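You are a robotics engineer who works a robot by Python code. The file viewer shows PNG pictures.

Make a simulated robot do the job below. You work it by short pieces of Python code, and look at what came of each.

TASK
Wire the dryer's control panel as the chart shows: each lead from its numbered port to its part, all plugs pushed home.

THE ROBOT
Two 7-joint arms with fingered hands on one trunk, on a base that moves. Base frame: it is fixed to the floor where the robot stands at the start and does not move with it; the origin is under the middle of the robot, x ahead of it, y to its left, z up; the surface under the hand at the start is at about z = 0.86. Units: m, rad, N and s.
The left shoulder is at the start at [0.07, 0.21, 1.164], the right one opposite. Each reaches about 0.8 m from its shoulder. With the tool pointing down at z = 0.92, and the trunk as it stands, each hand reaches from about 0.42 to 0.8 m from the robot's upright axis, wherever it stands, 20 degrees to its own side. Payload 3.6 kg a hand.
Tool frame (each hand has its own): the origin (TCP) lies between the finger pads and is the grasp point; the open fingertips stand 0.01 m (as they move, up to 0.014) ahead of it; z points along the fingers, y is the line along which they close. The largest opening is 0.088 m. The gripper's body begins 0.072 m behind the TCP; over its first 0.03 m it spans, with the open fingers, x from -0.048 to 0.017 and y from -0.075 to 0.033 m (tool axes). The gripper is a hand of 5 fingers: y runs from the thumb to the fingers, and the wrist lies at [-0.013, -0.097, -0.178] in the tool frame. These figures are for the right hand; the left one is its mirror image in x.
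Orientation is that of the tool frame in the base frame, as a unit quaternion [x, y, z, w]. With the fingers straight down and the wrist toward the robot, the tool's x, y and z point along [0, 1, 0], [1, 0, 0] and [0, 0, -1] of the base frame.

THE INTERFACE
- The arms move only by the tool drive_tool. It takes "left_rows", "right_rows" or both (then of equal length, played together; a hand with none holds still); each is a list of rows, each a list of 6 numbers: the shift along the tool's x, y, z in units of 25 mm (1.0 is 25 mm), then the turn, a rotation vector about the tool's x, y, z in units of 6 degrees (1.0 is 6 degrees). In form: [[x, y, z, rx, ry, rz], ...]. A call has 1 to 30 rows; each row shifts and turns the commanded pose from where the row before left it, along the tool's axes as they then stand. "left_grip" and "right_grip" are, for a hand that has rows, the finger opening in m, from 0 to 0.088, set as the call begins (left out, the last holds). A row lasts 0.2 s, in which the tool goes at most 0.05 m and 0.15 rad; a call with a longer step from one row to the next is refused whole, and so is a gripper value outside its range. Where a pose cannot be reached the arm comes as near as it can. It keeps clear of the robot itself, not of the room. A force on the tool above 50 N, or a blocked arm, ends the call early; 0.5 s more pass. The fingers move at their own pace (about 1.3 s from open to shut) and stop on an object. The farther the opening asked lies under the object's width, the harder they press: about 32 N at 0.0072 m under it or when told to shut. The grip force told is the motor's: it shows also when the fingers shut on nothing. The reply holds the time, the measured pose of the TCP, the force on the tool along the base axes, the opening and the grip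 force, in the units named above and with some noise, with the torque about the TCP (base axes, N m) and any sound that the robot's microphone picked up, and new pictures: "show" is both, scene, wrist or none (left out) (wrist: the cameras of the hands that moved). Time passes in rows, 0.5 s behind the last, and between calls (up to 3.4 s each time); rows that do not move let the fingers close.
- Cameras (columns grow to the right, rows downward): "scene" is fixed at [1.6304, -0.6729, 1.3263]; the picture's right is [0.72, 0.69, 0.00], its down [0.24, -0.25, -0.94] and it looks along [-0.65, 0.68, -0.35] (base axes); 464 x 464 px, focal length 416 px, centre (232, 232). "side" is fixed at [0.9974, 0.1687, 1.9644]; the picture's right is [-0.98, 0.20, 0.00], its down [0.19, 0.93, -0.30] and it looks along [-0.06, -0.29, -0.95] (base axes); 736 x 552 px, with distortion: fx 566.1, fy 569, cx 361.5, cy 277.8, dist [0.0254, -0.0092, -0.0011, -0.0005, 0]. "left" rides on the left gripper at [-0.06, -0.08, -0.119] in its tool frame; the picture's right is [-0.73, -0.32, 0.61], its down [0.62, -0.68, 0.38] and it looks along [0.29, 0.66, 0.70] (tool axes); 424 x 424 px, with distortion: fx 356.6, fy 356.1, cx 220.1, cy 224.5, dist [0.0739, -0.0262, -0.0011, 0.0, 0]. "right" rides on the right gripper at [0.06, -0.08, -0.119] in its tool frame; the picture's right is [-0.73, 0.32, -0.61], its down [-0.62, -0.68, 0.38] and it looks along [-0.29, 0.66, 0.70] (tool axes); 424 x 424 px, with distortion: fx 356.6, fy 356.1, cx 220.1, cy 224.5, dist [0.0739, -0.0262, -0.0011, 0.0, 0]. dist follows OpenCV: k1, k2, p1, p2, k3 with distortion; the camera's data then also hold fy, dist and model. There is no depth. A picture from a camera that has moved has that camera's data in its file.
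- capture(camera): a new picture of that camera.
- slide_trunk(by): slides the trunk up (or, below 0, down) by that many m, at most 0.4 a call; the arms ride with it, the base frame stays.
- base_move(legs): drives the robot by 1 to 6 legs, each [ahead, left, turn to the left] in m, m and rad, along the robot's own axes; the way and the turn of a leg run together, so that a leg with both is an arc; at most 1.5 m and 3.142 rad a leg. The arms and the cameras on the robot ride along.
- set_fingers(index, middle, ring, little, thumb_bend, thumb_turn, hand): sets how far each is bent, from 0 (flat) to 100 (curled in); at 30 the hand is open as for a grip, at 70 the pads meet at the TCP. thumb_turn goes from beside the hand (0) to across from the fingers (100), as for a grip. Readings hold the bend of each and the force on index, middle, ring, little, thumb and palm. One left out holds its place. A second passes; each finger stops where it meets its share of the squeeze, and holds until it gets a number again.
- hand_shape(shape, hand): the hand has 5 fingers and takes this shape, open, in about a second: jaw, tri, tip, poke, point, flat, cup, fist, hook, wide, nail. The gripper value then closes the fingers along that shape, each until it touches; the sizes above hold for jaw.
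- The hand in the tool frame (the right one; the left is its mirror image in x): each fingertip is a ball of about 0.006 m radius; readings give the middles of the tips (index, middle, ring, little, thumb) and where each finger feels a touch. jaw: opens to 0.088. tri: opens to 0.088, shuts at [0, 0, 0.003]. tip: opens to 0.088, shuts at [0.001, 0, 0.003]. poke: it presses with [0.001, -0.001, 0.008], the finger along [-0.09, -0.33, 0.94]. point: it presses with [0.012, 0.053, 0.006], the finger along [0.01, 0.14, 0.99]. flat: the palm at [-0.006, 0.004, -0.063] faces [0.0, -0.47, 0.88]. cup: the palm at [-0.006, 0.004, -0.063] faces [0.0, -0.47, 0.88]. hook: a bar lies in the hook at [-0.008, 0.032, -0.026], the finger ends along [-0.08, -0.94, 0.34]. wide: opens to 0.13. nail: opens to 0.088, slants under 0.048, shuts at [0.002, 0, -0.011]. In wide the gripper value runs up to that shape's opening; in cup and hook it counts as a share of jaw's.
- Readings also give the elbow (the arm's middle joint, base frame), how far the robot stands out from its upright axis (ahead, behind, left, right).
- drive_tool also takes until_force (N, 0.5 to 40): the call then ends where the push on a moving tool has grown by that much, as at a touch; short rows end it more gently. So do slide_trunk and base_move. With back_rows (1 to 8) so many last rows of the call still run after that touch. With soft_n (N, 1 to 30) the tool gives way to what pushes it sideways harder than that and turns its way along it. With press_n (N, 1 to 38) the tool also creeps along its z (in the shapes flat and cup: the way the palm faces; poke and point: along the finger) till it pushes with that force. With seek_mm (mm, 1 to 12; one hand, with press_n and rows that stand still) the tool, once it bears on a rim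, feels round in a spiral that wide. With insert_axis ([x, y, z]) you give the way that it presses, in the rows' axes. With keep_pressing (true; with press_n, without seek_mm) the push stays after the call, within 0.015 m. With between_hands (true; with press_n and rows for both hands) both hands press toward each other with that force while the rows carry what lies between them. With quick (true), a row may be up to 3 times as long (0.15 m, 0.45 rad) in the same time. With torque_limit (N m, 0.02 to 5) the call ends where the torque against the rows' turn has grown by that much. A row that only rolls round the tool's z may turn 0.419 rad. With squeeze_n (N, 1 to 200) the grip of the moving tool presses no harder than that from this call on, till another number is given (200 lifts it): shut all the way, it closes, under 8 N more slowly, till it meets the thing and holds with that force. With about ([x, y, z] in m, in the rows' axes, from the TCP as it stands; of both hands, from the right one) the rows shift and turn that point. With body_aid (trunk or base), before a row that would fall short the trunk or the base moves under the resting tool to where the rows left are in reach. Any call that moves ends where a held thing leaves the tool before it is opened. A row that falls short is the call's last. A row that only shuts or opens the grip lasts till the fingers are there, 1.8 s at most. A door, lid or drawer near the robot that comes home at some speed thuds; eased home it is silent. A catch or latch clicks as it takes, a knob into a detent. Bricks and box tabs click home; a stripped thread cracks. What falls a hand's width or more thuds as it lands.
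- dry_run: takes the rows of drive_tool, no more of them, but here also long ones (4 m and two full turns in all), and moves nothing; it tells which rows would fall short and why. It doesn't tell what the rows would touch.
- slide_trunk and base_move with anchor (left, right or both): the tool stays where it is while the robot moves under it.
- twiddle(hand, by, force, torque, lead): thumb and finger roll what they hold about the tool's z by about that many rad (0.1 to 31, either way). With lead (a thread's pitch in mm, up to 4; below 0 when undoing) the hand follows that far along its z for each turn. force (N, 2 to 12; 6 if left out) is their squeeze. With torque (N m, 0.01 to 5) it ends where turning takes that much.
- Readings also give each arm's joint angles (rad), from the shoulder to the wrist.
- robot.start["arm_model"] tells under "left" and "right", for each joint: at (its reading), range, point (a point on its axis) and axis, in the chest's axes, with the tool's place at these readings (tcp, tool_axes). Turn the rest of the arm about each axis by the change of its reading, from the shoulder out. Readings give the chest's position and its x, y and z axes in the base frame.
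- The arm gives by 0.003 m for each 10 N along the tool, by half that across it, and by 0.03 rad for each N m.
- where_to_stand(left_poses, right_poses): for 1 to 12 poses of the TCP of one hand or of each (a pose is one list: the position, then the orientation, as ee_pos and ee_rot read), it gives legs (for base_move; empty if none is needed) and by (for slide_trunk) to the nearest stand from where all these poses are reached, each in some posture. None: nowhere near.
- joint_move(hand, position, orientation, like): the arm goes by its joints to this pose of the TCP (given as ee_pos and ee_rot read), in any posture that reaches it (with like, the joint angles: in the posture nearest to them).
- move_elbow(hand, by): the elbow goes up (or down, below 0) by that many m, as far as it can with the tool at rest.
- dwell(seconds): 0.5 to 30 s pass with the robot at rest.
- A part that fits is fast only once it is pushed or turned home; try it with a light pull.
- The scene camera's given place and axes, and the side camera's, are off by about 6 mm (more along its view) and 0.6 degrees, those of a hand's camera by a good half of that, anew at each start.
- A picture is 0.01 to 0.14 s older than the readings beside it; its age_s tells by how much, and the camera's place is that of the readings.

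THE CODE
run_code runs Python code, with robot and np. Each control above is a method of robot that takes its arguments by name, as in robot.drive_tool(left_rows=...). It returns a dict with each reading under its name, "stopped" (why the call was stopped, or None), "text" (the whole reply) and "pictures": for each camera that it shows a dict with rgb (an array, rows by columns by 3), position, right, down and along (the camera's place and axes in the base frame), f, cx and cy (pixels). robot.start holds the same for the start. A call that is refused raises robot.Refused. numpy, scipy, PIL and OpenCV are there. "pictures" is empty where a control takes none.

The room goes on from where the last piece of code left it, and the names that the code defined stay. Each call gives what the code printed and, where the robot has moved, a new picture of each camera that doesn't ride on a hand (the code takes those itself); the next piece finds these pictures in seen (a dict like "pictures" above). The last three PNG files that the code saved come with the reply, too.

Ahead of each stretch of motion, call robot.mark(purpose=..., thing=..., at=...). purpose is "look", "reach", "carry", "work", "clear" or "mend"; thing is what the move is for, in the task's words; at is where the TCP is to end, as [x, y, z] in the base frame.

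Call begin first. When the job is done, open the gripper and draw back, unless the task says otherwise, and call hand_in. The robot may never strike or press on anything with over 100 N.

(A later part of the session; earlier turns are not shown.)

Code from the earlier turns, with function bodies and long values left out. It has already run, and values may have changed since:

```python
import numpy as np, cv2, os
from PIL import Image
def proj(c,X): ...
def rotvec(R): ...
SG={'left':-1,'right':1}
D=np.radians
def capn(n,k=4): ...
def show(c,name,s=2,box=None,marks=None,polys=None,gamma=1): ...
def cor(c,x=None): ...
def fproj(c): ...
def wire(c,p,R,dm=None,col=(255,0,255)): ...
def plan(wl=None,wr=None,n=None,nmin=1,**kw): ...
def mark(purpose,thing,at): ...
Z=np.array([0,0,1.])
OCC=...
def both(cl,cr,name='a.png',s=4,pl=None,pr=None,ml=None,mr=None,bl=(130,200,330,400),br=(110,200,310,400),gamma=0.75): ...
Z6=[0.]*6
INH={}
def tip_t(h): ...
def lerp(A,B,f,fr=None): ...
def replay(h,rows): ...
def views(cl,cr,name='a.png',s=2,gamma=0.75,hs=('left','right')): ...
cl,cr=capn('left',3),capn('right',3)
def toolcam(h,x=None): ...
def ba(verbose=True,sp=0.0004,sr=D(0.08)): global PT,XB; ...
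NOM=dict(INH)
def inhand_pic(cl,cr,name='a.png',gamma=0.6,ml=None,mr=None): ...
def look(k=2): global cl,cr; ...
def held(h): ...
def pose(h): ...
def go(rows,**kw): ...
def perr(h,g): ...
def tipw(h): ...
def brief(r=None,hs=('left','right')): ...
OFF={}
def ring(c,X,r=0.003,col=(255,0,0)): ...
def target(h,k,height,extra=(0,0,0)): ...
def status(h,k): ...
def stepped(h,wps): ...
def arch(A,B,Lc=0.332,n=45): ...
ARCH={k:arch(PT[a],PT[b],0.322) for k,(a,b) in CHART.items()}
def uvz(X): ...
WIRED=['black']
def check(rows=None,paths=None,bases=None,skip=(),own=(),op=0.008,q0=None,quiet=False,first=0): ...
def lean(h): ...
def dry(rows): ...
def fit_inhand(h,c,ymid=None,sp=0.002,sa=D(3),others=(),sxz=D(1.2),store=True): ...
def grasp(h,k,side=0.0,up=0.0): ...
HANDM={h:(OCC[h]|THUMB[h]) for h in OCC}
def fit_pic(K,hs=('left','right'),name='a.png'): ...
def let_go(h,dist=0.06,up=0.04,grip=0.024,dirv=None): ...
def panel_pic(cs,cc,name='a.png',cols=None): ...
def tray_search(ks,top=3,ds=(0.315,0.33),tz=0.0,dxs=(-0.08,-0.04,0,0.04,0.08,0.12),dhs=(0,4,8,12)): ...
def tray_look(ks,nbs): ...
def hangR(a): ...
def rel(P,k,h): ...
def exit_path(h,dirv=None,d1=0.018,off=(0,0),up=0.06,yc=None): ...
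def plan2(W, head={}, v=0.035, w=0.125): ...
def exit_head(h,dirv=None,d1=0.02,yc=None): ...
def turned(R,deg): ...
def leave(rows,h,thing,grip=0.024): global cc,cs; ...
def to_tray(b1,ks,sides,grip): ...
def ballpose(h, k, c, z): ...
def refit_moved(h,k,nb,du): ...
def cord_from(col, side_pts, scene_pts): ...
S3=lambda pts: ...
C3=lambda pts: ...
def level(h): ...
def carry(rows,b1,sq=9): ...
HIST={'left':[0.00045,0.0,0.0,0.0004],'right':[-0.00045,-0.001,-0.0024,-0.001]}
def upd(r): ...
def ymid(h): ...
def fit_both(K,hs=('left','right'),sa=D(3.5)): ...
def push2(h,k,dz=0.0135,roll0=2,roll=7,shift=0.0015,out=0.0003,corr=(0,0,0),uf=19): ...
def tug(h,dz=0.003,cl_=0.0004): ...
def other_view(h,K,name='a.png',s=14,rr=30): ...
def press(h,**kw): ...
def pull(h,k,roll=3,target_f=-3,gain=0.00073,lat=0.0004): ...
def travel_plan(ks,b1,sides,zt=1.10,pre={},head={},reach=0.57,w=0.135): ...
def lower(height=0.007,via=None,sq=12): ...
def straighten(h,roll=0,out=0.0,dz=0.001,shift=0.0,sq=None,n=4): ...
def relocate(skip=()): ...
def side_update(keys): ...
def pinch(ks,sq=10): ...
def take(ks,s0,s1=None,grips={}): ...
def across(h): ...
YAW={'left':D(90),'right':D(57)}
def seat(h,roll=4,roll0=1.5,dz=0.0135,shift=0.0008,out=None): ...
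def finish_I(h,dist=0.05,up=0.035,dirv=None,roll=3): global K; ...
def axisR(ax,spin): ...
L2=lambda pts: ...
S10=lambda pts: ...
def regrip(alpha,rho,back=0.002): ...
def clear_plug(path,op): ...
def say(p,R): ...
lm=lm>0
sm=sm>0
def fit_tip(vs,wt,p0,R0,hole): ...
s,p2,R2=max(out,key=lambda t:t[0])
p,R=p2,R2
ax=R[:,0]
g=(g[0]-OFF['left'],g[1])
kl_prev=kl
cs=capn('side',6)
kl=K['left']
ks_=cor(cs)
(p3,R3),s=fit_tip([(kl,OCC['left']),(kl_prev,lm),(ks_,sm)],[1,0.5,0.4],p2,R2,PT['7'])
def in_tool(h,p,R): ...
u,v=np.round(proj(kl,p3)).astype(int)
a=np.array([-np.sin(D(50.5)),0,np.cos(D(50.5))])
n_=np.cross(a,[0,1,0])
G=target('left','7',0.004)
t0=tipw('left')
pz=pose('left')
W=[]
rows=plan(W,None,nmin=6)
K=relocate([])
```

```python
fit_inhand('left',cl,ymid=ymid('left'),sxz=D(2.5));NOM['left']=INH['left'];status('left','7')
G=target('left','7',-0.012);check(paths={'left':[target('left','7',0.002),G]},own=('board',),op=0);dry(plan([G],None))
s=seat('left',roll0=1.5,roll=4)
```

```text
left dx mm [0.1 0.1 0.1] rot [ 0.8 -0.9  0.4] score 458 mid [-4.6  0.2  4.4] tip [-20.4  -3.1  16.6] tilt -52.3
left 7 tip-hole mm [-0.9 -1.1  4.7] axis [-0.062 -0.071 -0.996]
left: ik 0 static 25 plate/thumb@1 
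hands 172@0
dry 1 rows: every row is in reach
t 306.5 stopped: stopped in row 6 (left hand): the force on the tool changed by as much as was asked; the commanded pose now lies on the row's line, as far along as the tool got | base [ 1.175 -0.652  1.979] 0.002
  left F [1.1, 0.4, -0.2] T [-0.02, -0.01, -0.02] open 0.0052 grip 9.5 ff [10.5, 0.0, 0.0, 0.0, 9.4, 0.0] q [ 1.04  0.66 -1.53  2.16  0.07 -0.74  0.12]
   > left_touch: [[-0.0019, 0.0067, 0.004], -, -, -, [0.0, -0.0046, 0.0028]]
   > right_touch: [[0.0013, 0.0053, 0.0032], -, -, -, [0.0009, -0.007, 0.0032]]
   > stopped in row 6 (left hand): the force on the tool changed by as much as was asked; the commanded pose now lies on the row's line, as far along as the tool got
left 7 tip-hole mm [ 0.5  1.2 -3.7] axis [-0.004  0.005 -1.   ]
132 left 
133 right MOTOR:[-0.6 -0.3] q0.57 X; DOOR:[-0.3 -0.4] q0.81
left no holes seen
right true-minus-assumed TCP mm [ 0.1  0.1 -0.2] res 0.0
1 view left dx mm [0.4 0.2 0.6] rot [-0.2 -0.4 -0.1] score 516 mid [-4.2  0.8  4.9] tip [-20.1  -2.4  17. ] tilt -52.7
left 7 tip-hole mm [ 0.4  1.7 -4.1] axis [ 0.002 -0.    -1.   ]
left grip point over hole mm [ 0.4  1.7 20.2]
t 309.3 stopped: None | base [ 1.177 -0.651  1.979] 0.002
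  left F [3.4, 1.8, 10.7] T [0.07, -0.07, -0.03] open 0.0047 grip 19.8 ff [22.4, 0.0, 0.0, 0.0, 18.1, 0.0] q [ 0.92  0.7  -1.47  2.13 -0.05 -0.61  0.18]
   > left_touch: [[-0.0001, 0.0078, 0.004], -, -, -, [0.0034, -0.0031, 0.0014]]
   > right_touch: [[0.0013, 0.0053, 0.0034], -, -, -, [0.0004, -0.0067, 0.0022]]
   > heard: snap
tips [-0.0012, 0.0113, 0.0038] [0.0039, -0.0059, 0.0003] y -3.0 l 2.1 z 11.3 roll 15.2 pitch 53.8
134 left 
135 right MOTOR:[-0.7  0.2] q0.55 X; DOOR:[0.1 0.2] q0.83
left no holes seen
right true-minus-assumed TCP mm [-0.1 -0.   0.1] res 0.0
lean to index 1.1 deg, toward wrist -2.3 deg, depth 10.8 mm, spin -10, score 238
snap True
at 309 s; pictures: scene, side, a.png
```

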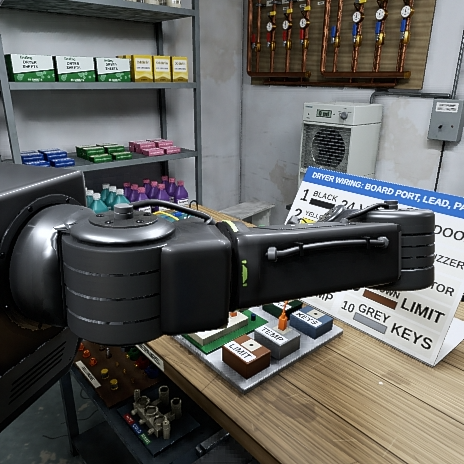

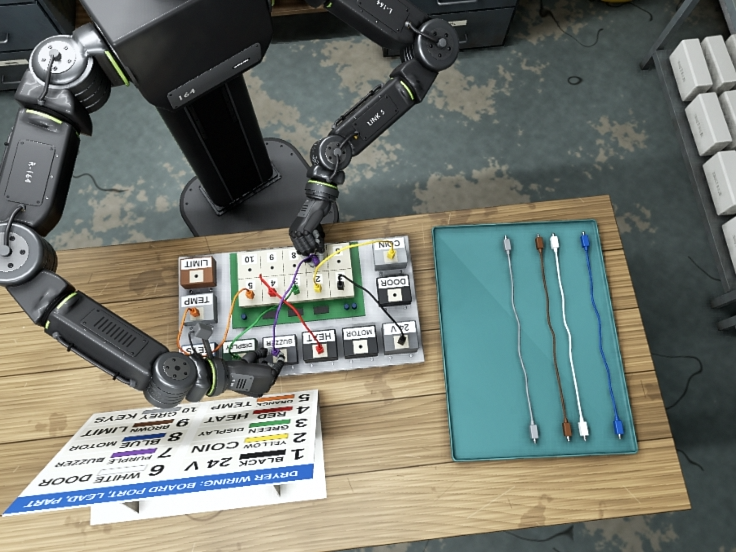

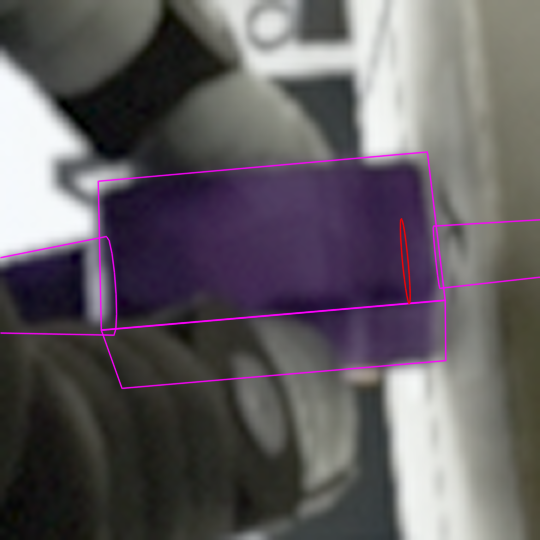

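```python
fz=pull('left','7',roll=4,gain=0.0006)
def cam_at(h,g):
    tc=toolcam(h);d=dict(tc);d['position']=g[0]+g[1]@np.array(tc['position'])
    for a in('right','down','along'):d[a]=g[1]@np.array(tc[a])
    return d
def sees(h,g,X):
    k=cam_at(h,g);uv=fproj(k)(np.array(X));ok=[(8<u<416 and 8<v<416 and not HANDM[h][int(v),int(u)]) for u,v in uv];return ok,np.round(uv[0]).astype(int).tolist(),np.round(uvz(k['position']),3).tolist()
pp,RR=held('right');X=[pp+RR[:,0]*0.018,pp,PT['BUZZER']];p,R=pose('left');l=lean('left')
for dist,up,yaw in((0.045,0.04,0),(0.045,0.06,0),(0.045,0.04,-15),(0.045,0.04,-28),(0.045,0.06,-28),(0.03,0.06,-15)):
    print(dist,up,yaw,sees('left',(p+l*dist+Z*up,turned(R,yaw)),X))
```

```text
t 310.8 stopped: None | base [ 1.176 -0.649  1.979] 0.002
  left F [1.8, -0.9, -1.6] T [-0.02, 0.04, -0.07] open 0.0042 grip 19.5 ff [20.5, 0.0, 0.0, 0.0, 19.0, 0.1] q [ 1.    0.68 -1.52  2.14  0.04 -0.69  0.13]
   > left_touch: [[0.0005, 0.0072, 0.0042], -, -, -, [0.0004, -0.0051, 0.0019]]
   > right_touch: [[0.0014, 0.0049, 0.0027], -, -, -, [0.0013, -0.0073, 0.0028]]
tips [-0.0007, 0.0105, 0.003] [0.0014, -0.0074, 0.0022] y -4.0 l 1.7 z 16.2 roll 10.9 pitch 53.2
136 left 
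137 right MOTOR:[-1.  -0.6] q0.58 X; DOOR:[-0.2 -0.6] q0.83
left no holes seen
right true-minus-assumed TCP mm [ 0.2 -0.  -0.3] res 0.1
lean to index -5.9 deg, toward wrist 1.8 deg, depth 8.3 mm, spin -6, score 279
0.045 0.04 0 ([True, True, True], [245, 242], [-0.043, -0.199, 0.956])
0.045 0.06 0 ([True, True, True], [264, 239], [-0.043, -0.199, 0.976])
0.045 0.04 -15 ([True, False, True], [254, 298], [-0.082, -0.191, 0.956])
0.045 0.04 -28 ([True, False, True], [263, 351], [-0.113, -0.176, 0.956])
0.045 0.06 -28 ([True, True, True], [283, 348], [-0.113, -0.176, 0.976])
0.03 0.06 -15 ([True, True, True], [273, 286], [-0.087, -0.177, 0.976])
at 311 s; pictures: scene, side, a.png
```

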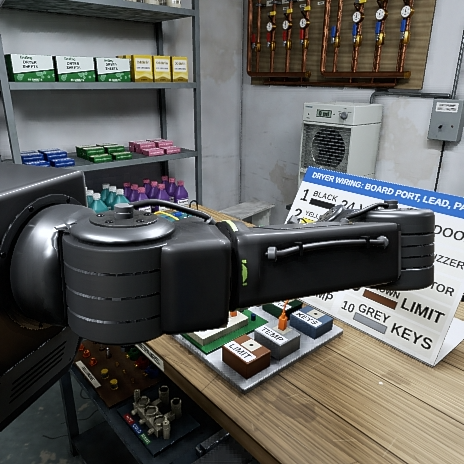

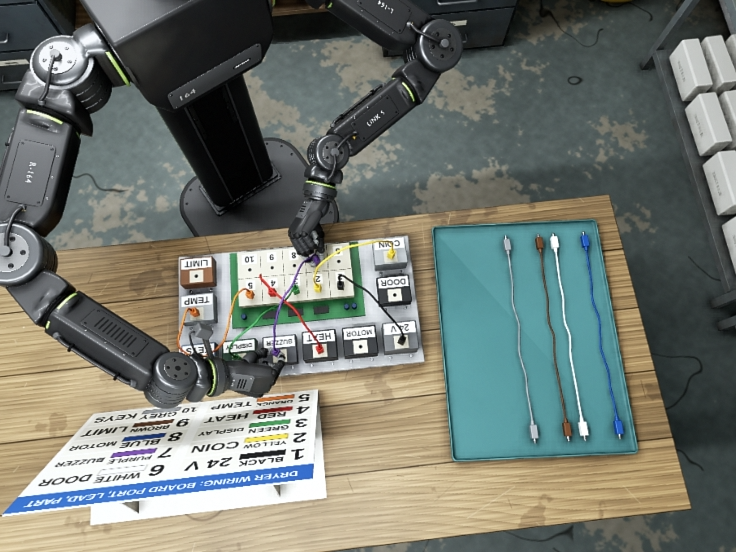

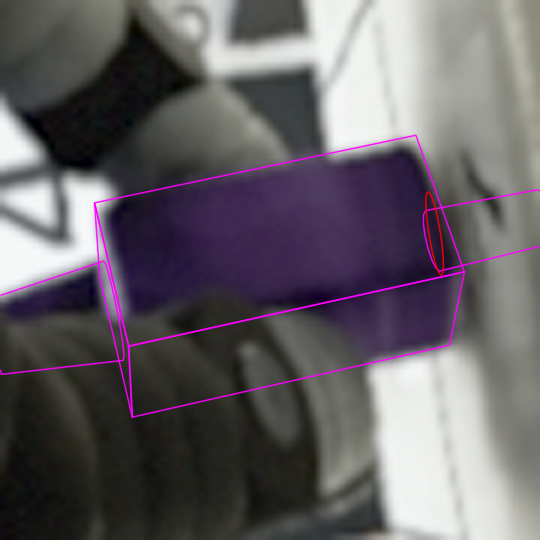

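```python
r=tug('left',dz=0.002);fz=r['left_wrist_force'][2]
if -12<fz<-1.8:
    let_go('left',dist=0.045,up=0.055);look(6)
    K=relocate(['BUZZER']);fit_both(K,['right']);NOM['right']=INH['right'];fit_both(K,['right']);status('right','BUZZER');fit_pic(K,['right'],name='b.png');other_view('right',K);views(cl,cr,'c.png')
```

```text
t 311.5 stopped: None | base [ 1.176 -0.648  1.979] 0.002
  left F [0.4, -1.1, -5.4] T [-0.05, 0.08, -0.01] open 0.0043 grip 20.4 ff [20.0, 0.1, 0.1, 0.0, 20.0, 0.0] q [ 1.    0.68 -1.52  2.15  0.04 -0.69  0.13]
   > left_touch: [[0.0001, 0.0069, 0.0028], -, -, -, [0.0, -0.0052, 0.0015]]
   > right_touch: [[0.0014, 0.0045, 0.0038], -, -, -, [0.0011, -0.0068, 0.0034]]
t 314.8 stopped: None | base [ 1.176 -0.649  1.979] 0.002
  left F [-0.6, 0.3, 0.3] T [-0.01, 0.01, -0.01] open 0.0253 grip 0.1 ff [0.0, 0.1, 0.0, 0.0, 0.0, 0.0] q [ 1.07  0.73 -1.48  2.39  0.14 -0.89  0.12]
   > right_touch: [[0.0016, 0.0057, 0.0027], -, -, -, [0.0006, -0.0069, 0.0016]]
138 left 6:[1.7 0.6] q0.84; 8:[ 0.9 -0. ] q0.81; 9:[ 0.6 -0.1] q0.82; 10:[ 0.6 -0.2] q0.81
139 right MOTOR:[-0.8 -0.5] q0.61; DOOR:[-0.1 -0.5] q0.83
left true-minus-assumed TCP mm [0.3 0.5 0.3] res 0.3
right true-minus-assumed TCP mm [ 0.6  0.2 -0.1] res 0.3
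2 views right dx mm [-0.6 -0.3 -0.7] rot [ 0.5 -1.7  0.2] score 368 mid [ 0.2 -1.2  6.4] tip [-12.8  -1.5  22. ] tilt -39.9
2 views right dx mm [-0.3 -0.2 -0.3] rot [ 0.3 -1.2 -0.3] score 374 mid [-0.1 -1.1  6.1] tip [-13.5  -1.4  21.4] tilt -41.2
right BUZZER tip-hole mm [ 2.  -0.1  7.9] axis [ 0.041  0.031 -0.999]
at 315 s; pictures: scene, side, b.png, a.png, c.png
```

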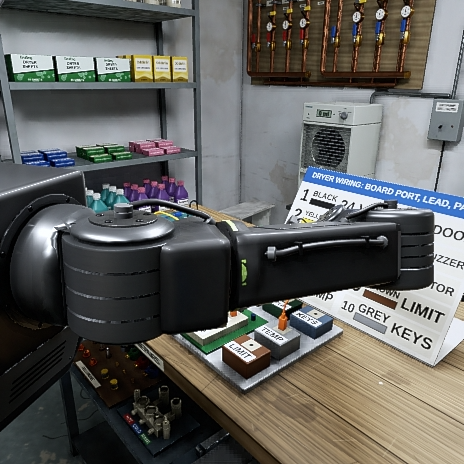

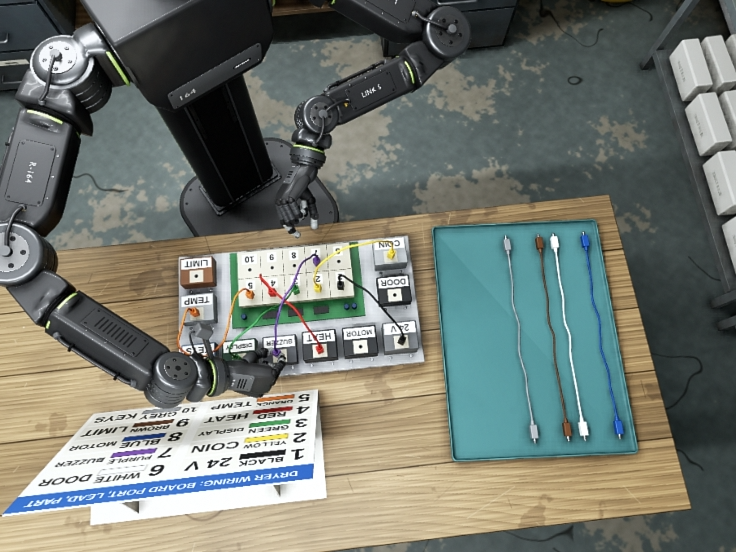

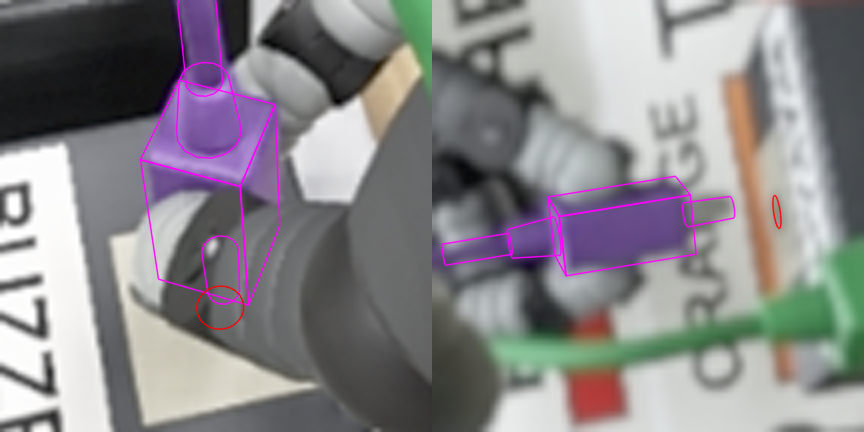

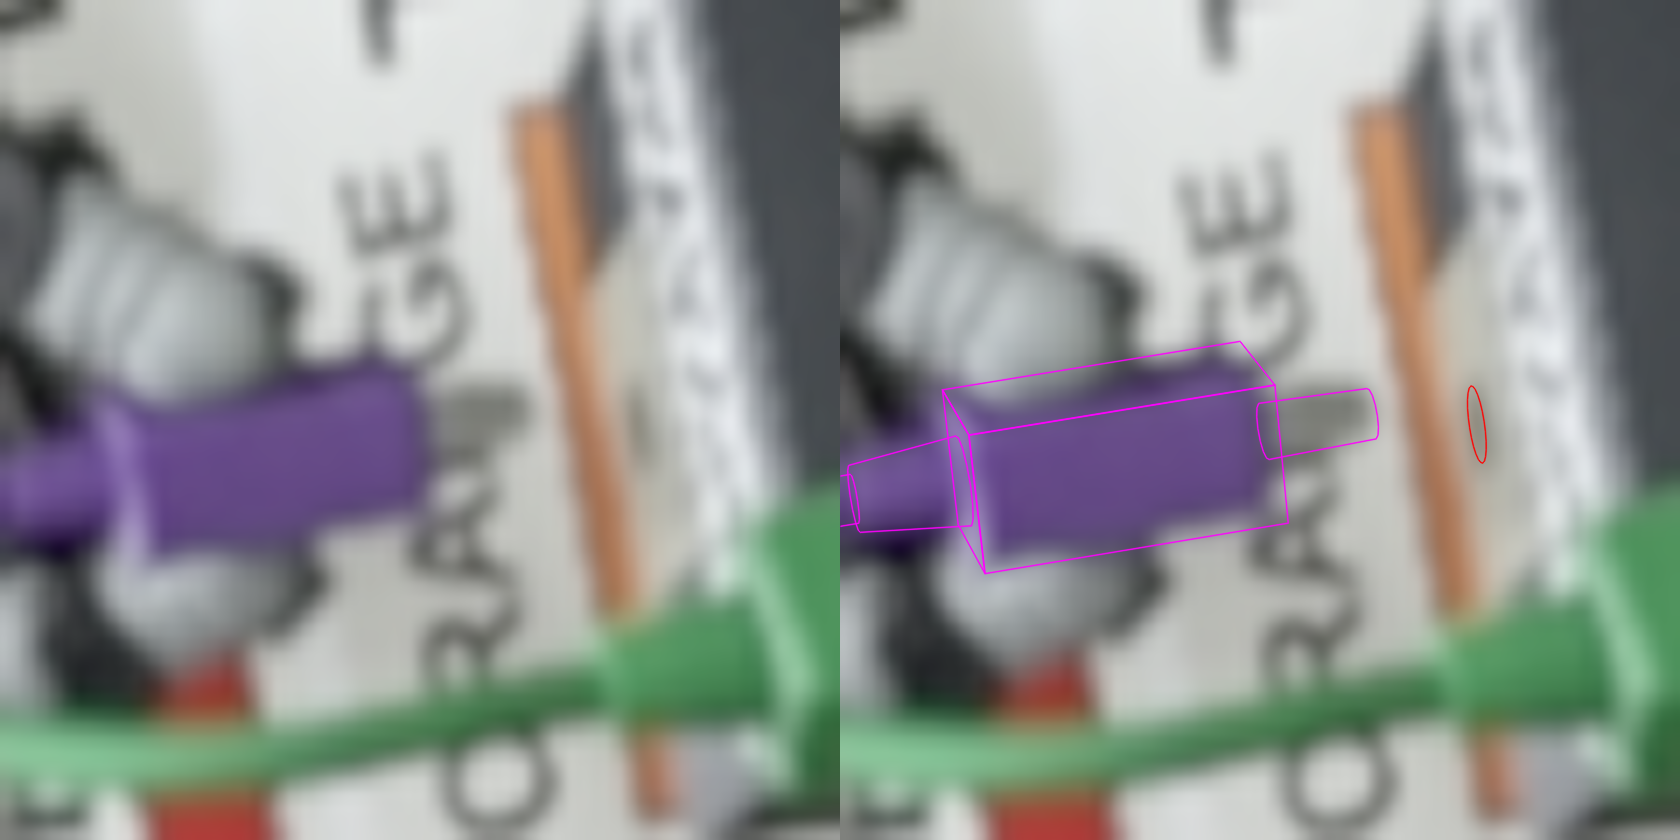

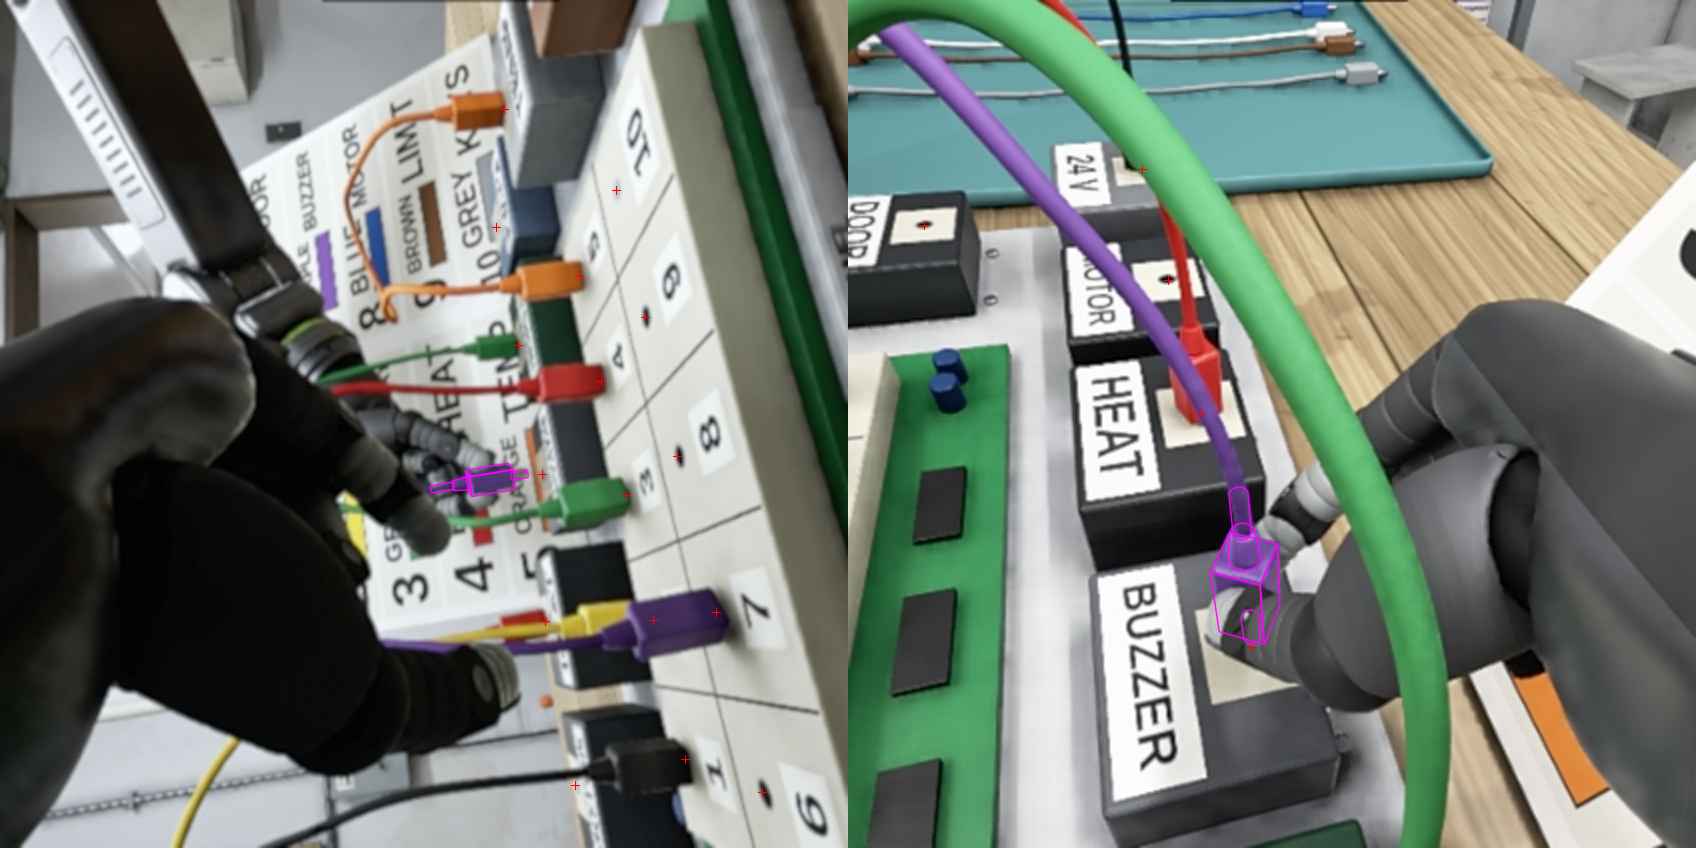

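```python
SQ=18
s=seat('right',roll0=2,roll=4.5,shift=0.001)
if s: fz=pull('right','BUZZER',roll=4,gain=0.00062)
```

```text
t 316.9 stopped: stopped in row 7 (right hand): the force on the tool changed by as much as was asked; the commanded pose now lies on the row's line, as far along as the tool got | base [ 1.176 -0.649  1.979] 0.002
  right F [-0.1, -0.1, 0.8] T [0.0, -0.02, 0.01] open 0.0079 grip 10.7 ff [11.4, 0.0, 0.1, 0.0, 11.0, 0.0] q [ 1.38  0.86 -1.66  1.21  2.48 -0.82 -0.38]
   > right_touch: [[0.0009, 0.0066, 0.0022], -, -, -, [0.0013, -0.0061, 0.0021]]
   > stopped in row 7 (right hand): the force on the tool changed by as much as was asked; the commanded pose now lies on the row's line, as far along as the tool got
right BUZZER tip-hole mm [ 1.5  0.2 -4. ] axis [ 0.     0.005 -1.   ]
140 left 6:[2.  0.5] q0.83; 8:[1.3 0.1] q0.80; 9:[ 1. -0.] q0.83; 10:[1. 0.] q0.83
141 right DOOR:[-0.4  0.8] q0.78
left true-minus-assumed TCP mm [0.3 0.3 0.6] res 0.2
right true-minus-assumed TCP mm [-0.2  0.4  0.4] res 0.1
2 views right dx mm [-0.4 -0.2 -0.9] rot [-0.4  0.2 -0.3] score 349 mid [-0.5 -0.5  5.3] tip [-13.8  -0.7  20.6] tilt -40.9
right BUZZER tip-hole mm [ 0.6  1.4 -3.2] axis [-0.009  0.008 -1.   ]
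right grip point over hole mm [ 0.9  1.2 21.1]
t 319.9 stopped: None | base [ 1.175 -0.652  1.979] 0.001
  right F [-3.5, 3.2, 11.6] T [-0.02, 0.04, -0.02] open 0.0072 grip 17.9 ff [21.3, 0.1, 0.0, 0.1, 16.8, 0.0] q [ 1.25  0.9  -1.51  1.25  2.48 -0.76 -0.49]
   > right_touch: [[0.0003, 0.0086, 0.0027], -, -, -, [0.002, -0.0046, 0.0018]]
   > heard: snap
tips [0.0016, 0.0101, 0.0027] [0.0025, -0.0083, 0.0024] y -1.0 l 4.6 z 12.9 roll 7.8 pitch 41.3
142 left 6:[3.2 2. ] q0.84; 8:[2.2 1.3] q0.81; 9:[1.9 1. ] q0.83; 10:[1.6 1. ] q0.84
143 right DOOR:[1.9 0.3] q0.76
left true-minus-assumed TCP mm [1.  0.2 0.9] res 0.3
right true-minus-assumed TCP mm [-0.1 -1.   0.3] res 0.2
lean to index -3.2 deg, toward wrist 0.1 deg, depth 8.6 mm, spin 1, score 398
snap True
t 321.6 stopped: None | base [ 1.176 -0.651  1.979] 0.002
  right F [-0.9, -0.6, 0.3] T [-0.01, -0.01, -0.03] open 0.0063 grip 17.7 ff [17.5, 0.0, 0.0, 0.0, 16.8, 0.1] q [ 1.3   0.88 -1.56  1.24  2.43 -0.8  -0.39]
   > right_touch: [[0.0012, 0.0072, 0.0021], -, -, -, [-0.0001, -0.0049, 0.0016]]
tips [0.0005, 0.0085, 0.0023] [0.0, -0.0082, 0.0018] y 0.1 l 2.0 z 16.1 roll 3.6 pitch 40.8
144 left 6:[3.4 3. ] q0.85; 8:[2.5 1.9] q0.81; 9:[2.2 1.7] q0.80; 10:[2.1 1.8] q0.85
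145 right MOTOR:[-2.3 -0.5] q0.59 X; DOOR:[-1.4 -0.1] q0.78
left true-minus-assumed TCP mm [1.4 0.1 1. ] res 0.2
right true-minus-assumed TCP mm [ 0.   0.7 -0.2] res 0.1
lean to index 0.2 deg, toward wrist -1.2 deg, depth 9.1 mm, spin 5, score 360
at 322 s; pictures: scene, side, a.png
```

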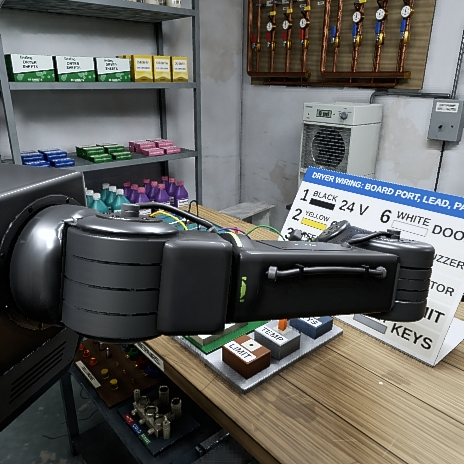

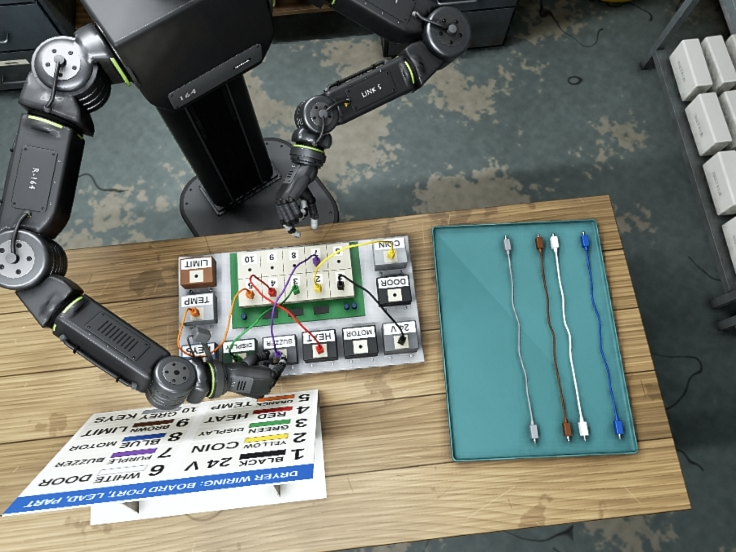

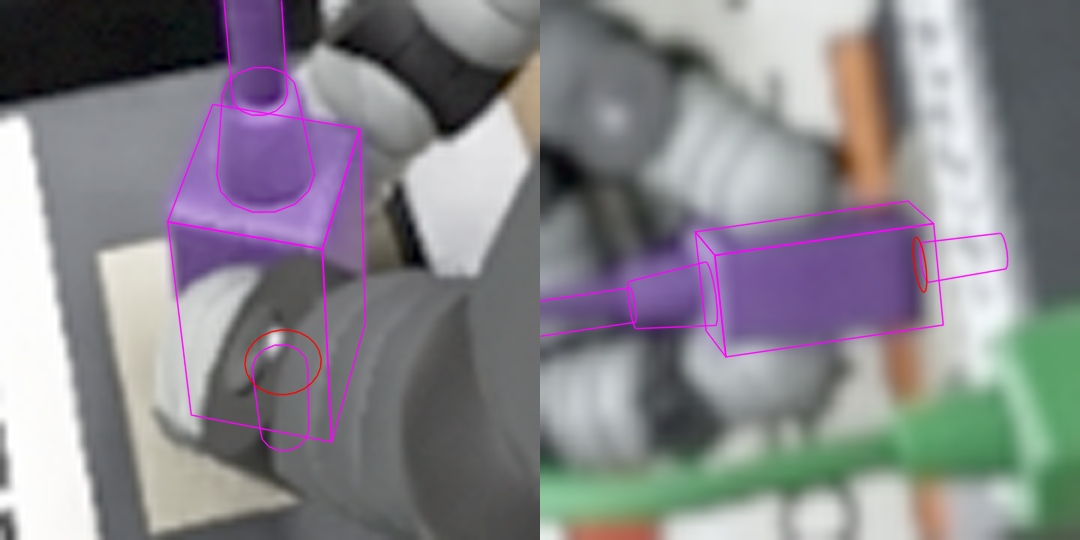

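```python
r=tug('right',dz=0.0028)
WIRED.append('purple');ARCH['purple']=arch(PT['7'],PT['BUZZER'])
KS={'left':'bluef','right':'bluen'};SIDES={'left':0.0,'right':0.0};LEAD='blue'
bts=tray_search(KS,ds=(0.31,0.33),dxs=(-0.12,-0.08,-0.04,0,0.04))
BT=bts[0];hd={'right':exit_head('right')};print(np.round(uvz(hd['right'][-1][0]),3))
rows=travel_plan(KS,BT,SIDES,pre={'right':[((0.047,0.203,1.0),0.02),((0.045,0.195,1.095),0.2)]},head=hd)
for h in('left','right'):print([np.round(uvz(g[0]),3).tolist() for g in replay(h,rows)][::2])
```

```text
t 322.4 stopped: None | base [ 1.176 -0.651  1.979] 0.002
  right F [-0.1, -0.9, -6.5] T [-0.01, -0.06, -0.02] open 0.0062 grip 17.7 ff [15.5, 0.0, 0.0, 0.1, 16.8, 0.1] q [ 1.31  0.88 -1.56  1.25  2.42 -0.79 -0.38]
   > right_touch: [[0.001, 0.0059, 0.0027], -, -, -, [-0.0019, -0.0059, 0.0019]]
score 0.13 d0.31 dx-0.12 dh8 [ 0.559 -0.571  1.335] far elbow 0.72 near margin 0.15 q2 -0.21 | 
score 0.13 d0.31 dx-0.08 dh8 [ 0.519 -0.567  1.335] far elbow 0.71 near margin 0.15 q2 -0.06 | 
score 0.13 d0.31 dx-0.08 dh12 [ 0.519 -0.567  1.265] far elbow 0.86 near margin 0.15 q2 -0.20 | 
[0.053 0.194 0.925]
-- up 23
left: ik 0 static 123 COIN/thumb@4
right: ik 0 static 20 chart/palm@4 | arch3 10@4 
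hands 60@22
-- drive [ 0.135  0.618 -0.644] least edge distance 0.31
left: ik 0 static 211 COIN/index@0
right: ik 0 static 190 COIN/thumb@2 
hands 60@4
-- down
left: ik 0 static -1 table/index@10
right: ik 0 static 0 table/thumb@10 
hands 57@1
dry 20 rows: every row is in reach
[[-0.036, -0.044, 0.972], [-0.056, -0.046, 1.0], [-0.076, -0.047, 1.029], [-0.097, -0.048, 1.057], [-0.122, -0.05, 1.077], [-0.155, -0.052, 1.084], [-0.19, -0.054, 1.087], [-0.225, -0.057, 1.09], [-0.261, -0.059, 1.093], [-0.296, -0.061, 1.096], [-0.331, -0.063, 1.099], [-0.347, -0.065, 1.1]]
[[0.041, 0.178, 0.916], [0.045, 0.184, 0.918], [0.052, 0.195, 0.934], [0.048, 0.201, 0.996], [0.045, 0.197, 1.059], [0.027, 0.17, 1.094], [-0.009, 0.118, 1.096], [-0.046, 0.066, 1.097], [-0.083, 0.013, 1.098], [-0.119, -0.039, 1.099], [-0.156, -0.092, 1.1], [-0.173, -0.116, 1.1]]
at 322 s; pictures: scene, side
```

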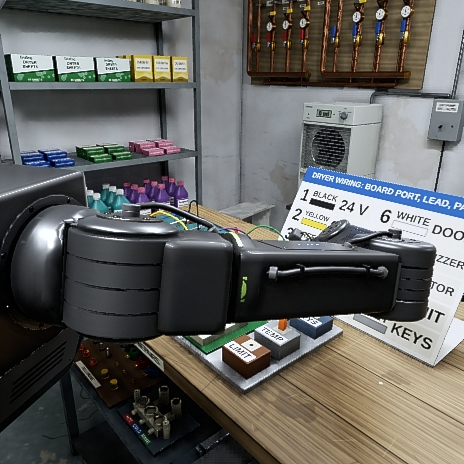

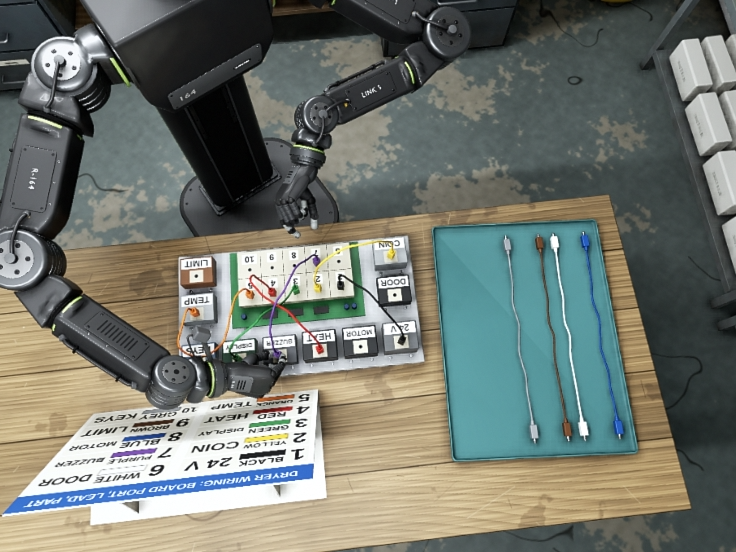

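```python
r=leave(rows,'right','purple')
if r['stopped'] is None:
    to_tray(BT,KS,SIDES,{'left':0.018,'right':0.018})
    tray_look(KS,['white'])
    cs=capn('side',6);cc=capn('scene',6);panel_pic(cs,cc,'b.png')
```

```text
t 329.1 stopped: None | base [ 1.173 -0.651  1.979] 0.002
  left F [0.1, 0.2, 0.0] T [0.01, 0.01, -0.05] open 0.0253 grip 0.0 ff [0.0, 0.0, 0.0, 0.0, 0.0, 0.1] q [ 1.59  1.29 -1.4   1.92  1.72 -0.71 -1.19]
  right F [-0.3, -0.2, 0.3] T [-0.04, -0.01, -0.01] open 0.0273 grip 0.1 ff [0.1, 0.0, 0.1, 0.0, 0.0, 0.0] q [ 1.75  0.08 -1.5   1.21  2.3  -1.28 -0.44]
t 333.3 stopped: None | base [ 0.566 -0.564  1.32 ] 0.001
  left F [-0.7, 0.5, -1.0] T [-0.03, 0.0, 0.0] open 0.0253 grip 0.1 ff [0.0, 0.1, 0.0, 0.1, 0.0, 0.0] q [ 1.59  1.29 -1.4   1.92  1.72 -0.71 -1.2 ]
  right F [-0.2, -0.6, -0.3] T [0.0, 0.0, 0.01] open 0.0273 grip 0.1 ff [0.0, 0.0, 0.0, 0.0, 0.0, 0.0] q [ 1.75  0.08 -1.5   1.21  2.3  -1.28 -0.44]
left: ik 0 static 21 table/index@8
right: ik 0 static 22 table/thumb@8 
hands 57@0
t 335.7 stopped: None | base [ 0.565 -0.565  1.32 ] 0.002
  left F [-0.3, -0.7, -0.3] T [0.0, -0.02, 0.03] open 0.0167 grip 0.0 ff [0.0, 0.0, 0.0, 0.1, 0.1, 0.0] q [ 1.17  0.61 -1.24  0.89  2.   -0.58 -2.  ]
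  right F [0.1, 0.3, -0.6] T [-0.01, -0.02, 0.01] open 0.0166 grip 0.1 ff [0.0, 0.1, 0.0, 0.0, 0.1, 0.0] q [ 1.29 -0.2  -1.62  0.83  2.29 -1.26 -0.61]
left err mm [-2.8  1.4  0.2] deg [-0.04 -0.04 -0.4 ] read-cam [-0.2 -0.   0.2] elbow [0.295, -0.1648, 1.0694]
right err mm [ 0.5 -1.2  0.9] deg [-0.    0.07  0.01] read-cam [0.1 1.8 0.7] elbow [0.772, -0.2516, 1.0848]
left bluef seen at mm [-3.2 -0.8  0.2] yaw -1.2 score 463
left offset [-1.9  0.8 -0.5]
right bluen seen at mm [ 0.1 -0.3 -0.6] yaw -0.7 score 246
right offset [ 0.3 -0.3 -0.2]
at 336 s; pictures: scene, side, a.png, b.png
```

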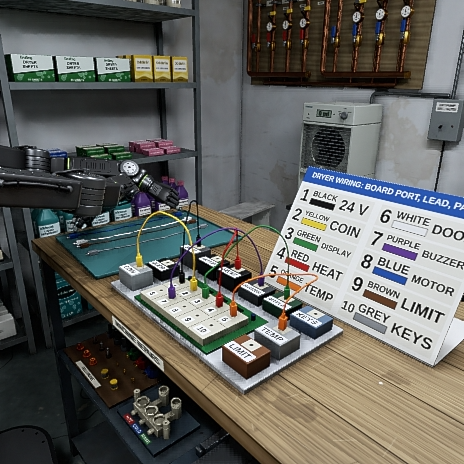

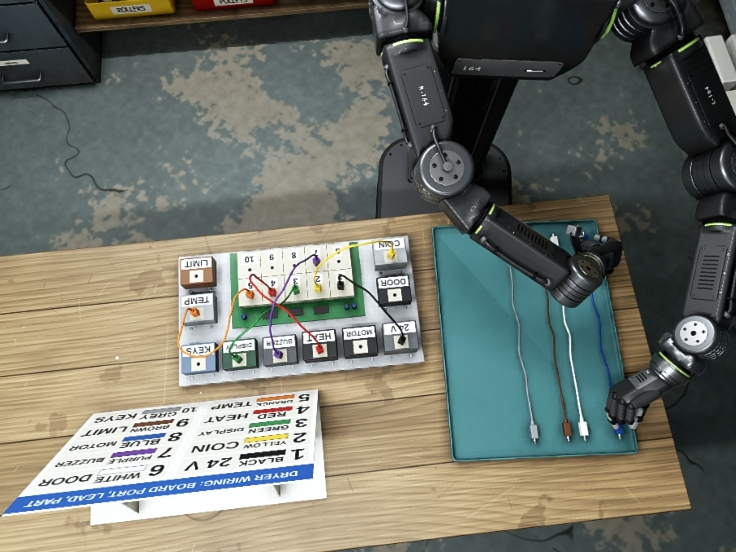

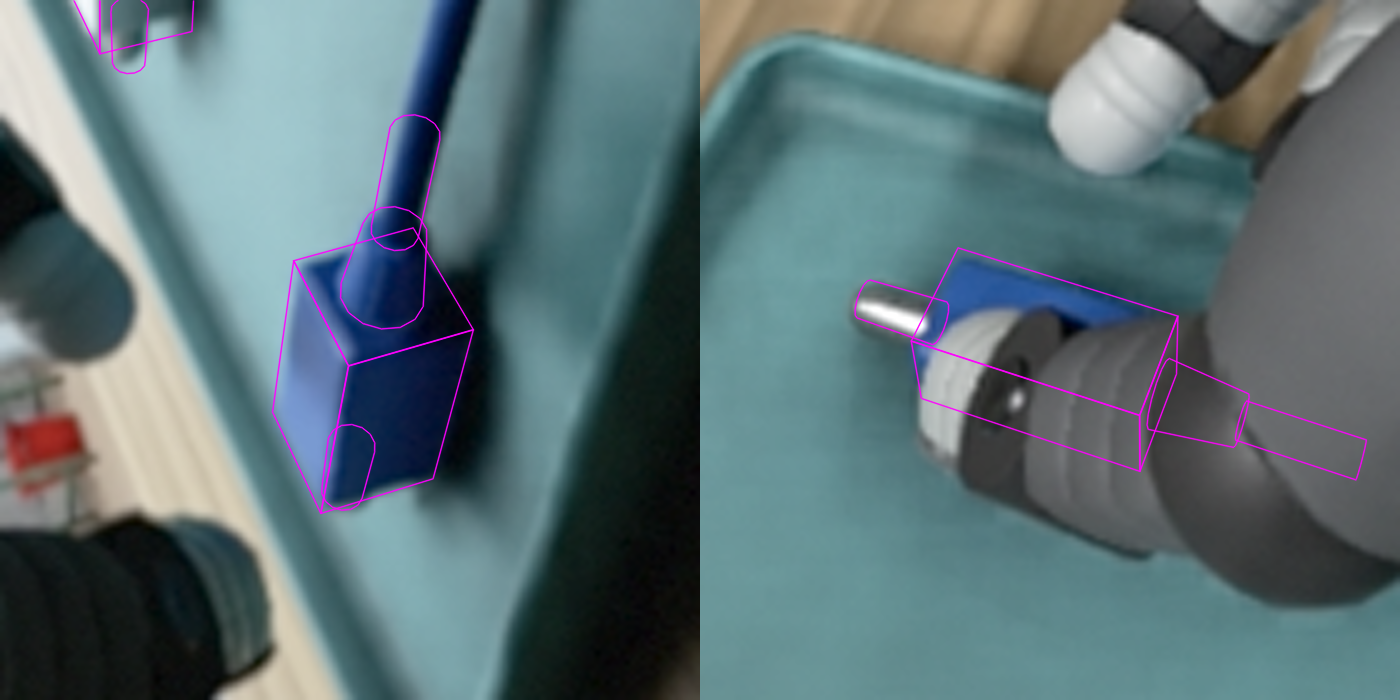

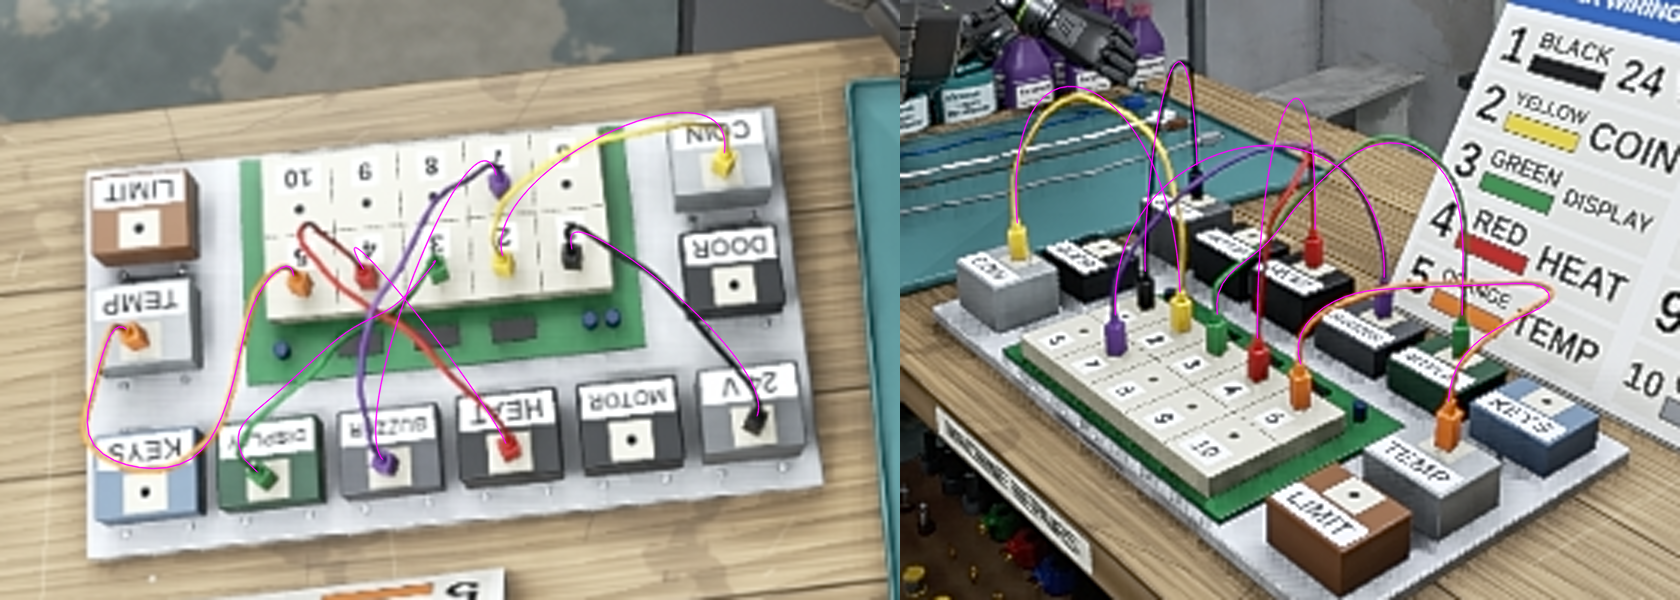

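```python
def take(ks,s0,s1=None,grips={},deep=0.0012,sq=7):
    s1=s1 or s0;mark('reach',LEAD+' lead',grasp('right',ks['right'])[0]);rows={}
    for h,k in ks.items():
        wp=[];dp=deep*(1 if k[-1]=='n' else 0.5)
        for up,f in((18,0),(12,0),(7,0),(3.5,0.5),(1.2,0.85),(0,1)):
            p,R=grasp(h,k,s0[h]*(1-f)+s1[h]*f,up/1000-dp*f);wp.append((p-OFF[h],R))
        rows.update(stepped(h,wp))
    r=go(rows,until_force=5,**grips);brief()
    dz={h:pose(h)[0][2]+OFF[h][2]-grasp(h,ks[h])[0][2] for h in ks};print('above grasp mm',{h:round(v*1000,1) for h,v in dz.items()})
    tn=[h for h in ks if ks[h][-1]=='n'][0];touching=max(r[tn+'_finger forces'])>0.25
    if all(v<(0.0016 if r['stopped'] else 0.003) for v in dz.values()) and touching:
        pinch(ks,sq);look(4);inhand_pic(cl,cr,gamma=0.55);[across(h) for h in ks];return True
    both(cl,cr,gamma=0.55);return False
ok=take(KS,{'left':0.0,'right':0.0003});print(ok)
```

```text
t 338.1 stopped: stopped in row 6 (right hand): the force on the tool changed by as much as was asked; the commanded pose now lies on the row's line, as far along as the tool got | base [ 0.566 -0.565  1.32 ] 0.002
  left F [0.3, -0.2, 1.1] T [0.01, 0.01, -0.02] open 0.0173 grip 0.0 ff [0.6, 0.0, 0.1, 0.0, 0.8, 0.1] q [ 1.12  0.57 -1.2   0.83  2.   -0.56 -2.06]
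  right F [0.4, 1.0, 0.7] T [-0.03, -0.06, -0.01] open 0.0176 grip 0.0 ff [0.1, 0.0, 0.1, 0.0, 0.7, 0.0] q [ 1.25 -0.24 -1.62  0.75  2.27 -1.27 -0.66]
   > left_touch: [[-0.0024, 0.0153, 0.0094], -, -, -, [-0.0019, -0.0182, 0.0098]]
   > right_touch: [-, -, -, -, [-0.0036, -0.0166, 0.0096]]
   > stopped in row 6 (right hand): the force on the tool changed by as much as was asked; the commanded pose now lies on the row's line, as far along as the tool got
above grasp mm {'left': np.float64(-0.5), 'right': np.float64(0.9)}
t 339.5 stopped: None | base [ 0.566 -0.565  1.32 ] 0.002
  left F [0.2, 0.4, 2.3] T [0.01, -0.01, 0.0] open 0.0086 grip 6.7 ff [8.4, 0.0, 0.0, 0.0, 6.2, 0.0] q [ 1.12  0.57 -1.2   0.83  2.01 -0.56 -2.06]
  right F [0.1, -0.1, 1.7] T [-0.01, -0.03, -0.01] open 0.0077 grip 3.1 ff [3.5, 0.1, 0.0, 0.1, 3.5, 0.0] q [ 1.24 -0.23 -1.62  0.75  2.27 -1.27 -0.66]
   > left_mean force: [0.35, 0.11, 2.22]
   > left_touch: [[-0.0011, 0.0083, 0.0051], -, -, -, [0.0009, -0.005, 0.0019]]
   > right_mean force: [0.24, 0.3, 1.22]
   > right_touch: [[0.0006, 0.007, 0.0042], -, -, -, [-0.0005, -0.007, 0.0036]]
left contacts: index lower than thumb by 3.6 mm; heights over mat [4.  7.5]
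left index-thumb: along pin -0.5 across 0.9 gap 19.2
right contacts: index lower than thumb by -0.3 mm; heights over mat [7.4 7.2]
right index-thumb: along pin 1.8 across 1.5 gap 21.7
right dx mm [ 0.4 -0.1 -0.6] rot [ 0.   1.1 -0.3] score 294 mid [ 2.3 -0.5  6.3] tip [18.1 -0.6 19.1] tilt 51.1
left tips from plug middle: along [-4.5 -4. ] across [-0.6 -1.5]
right tips from plug middle: along [-2.4 -4.1] across [-0.6 -2.1]
True
at 340 s; pictures: scene, side, a.png
```

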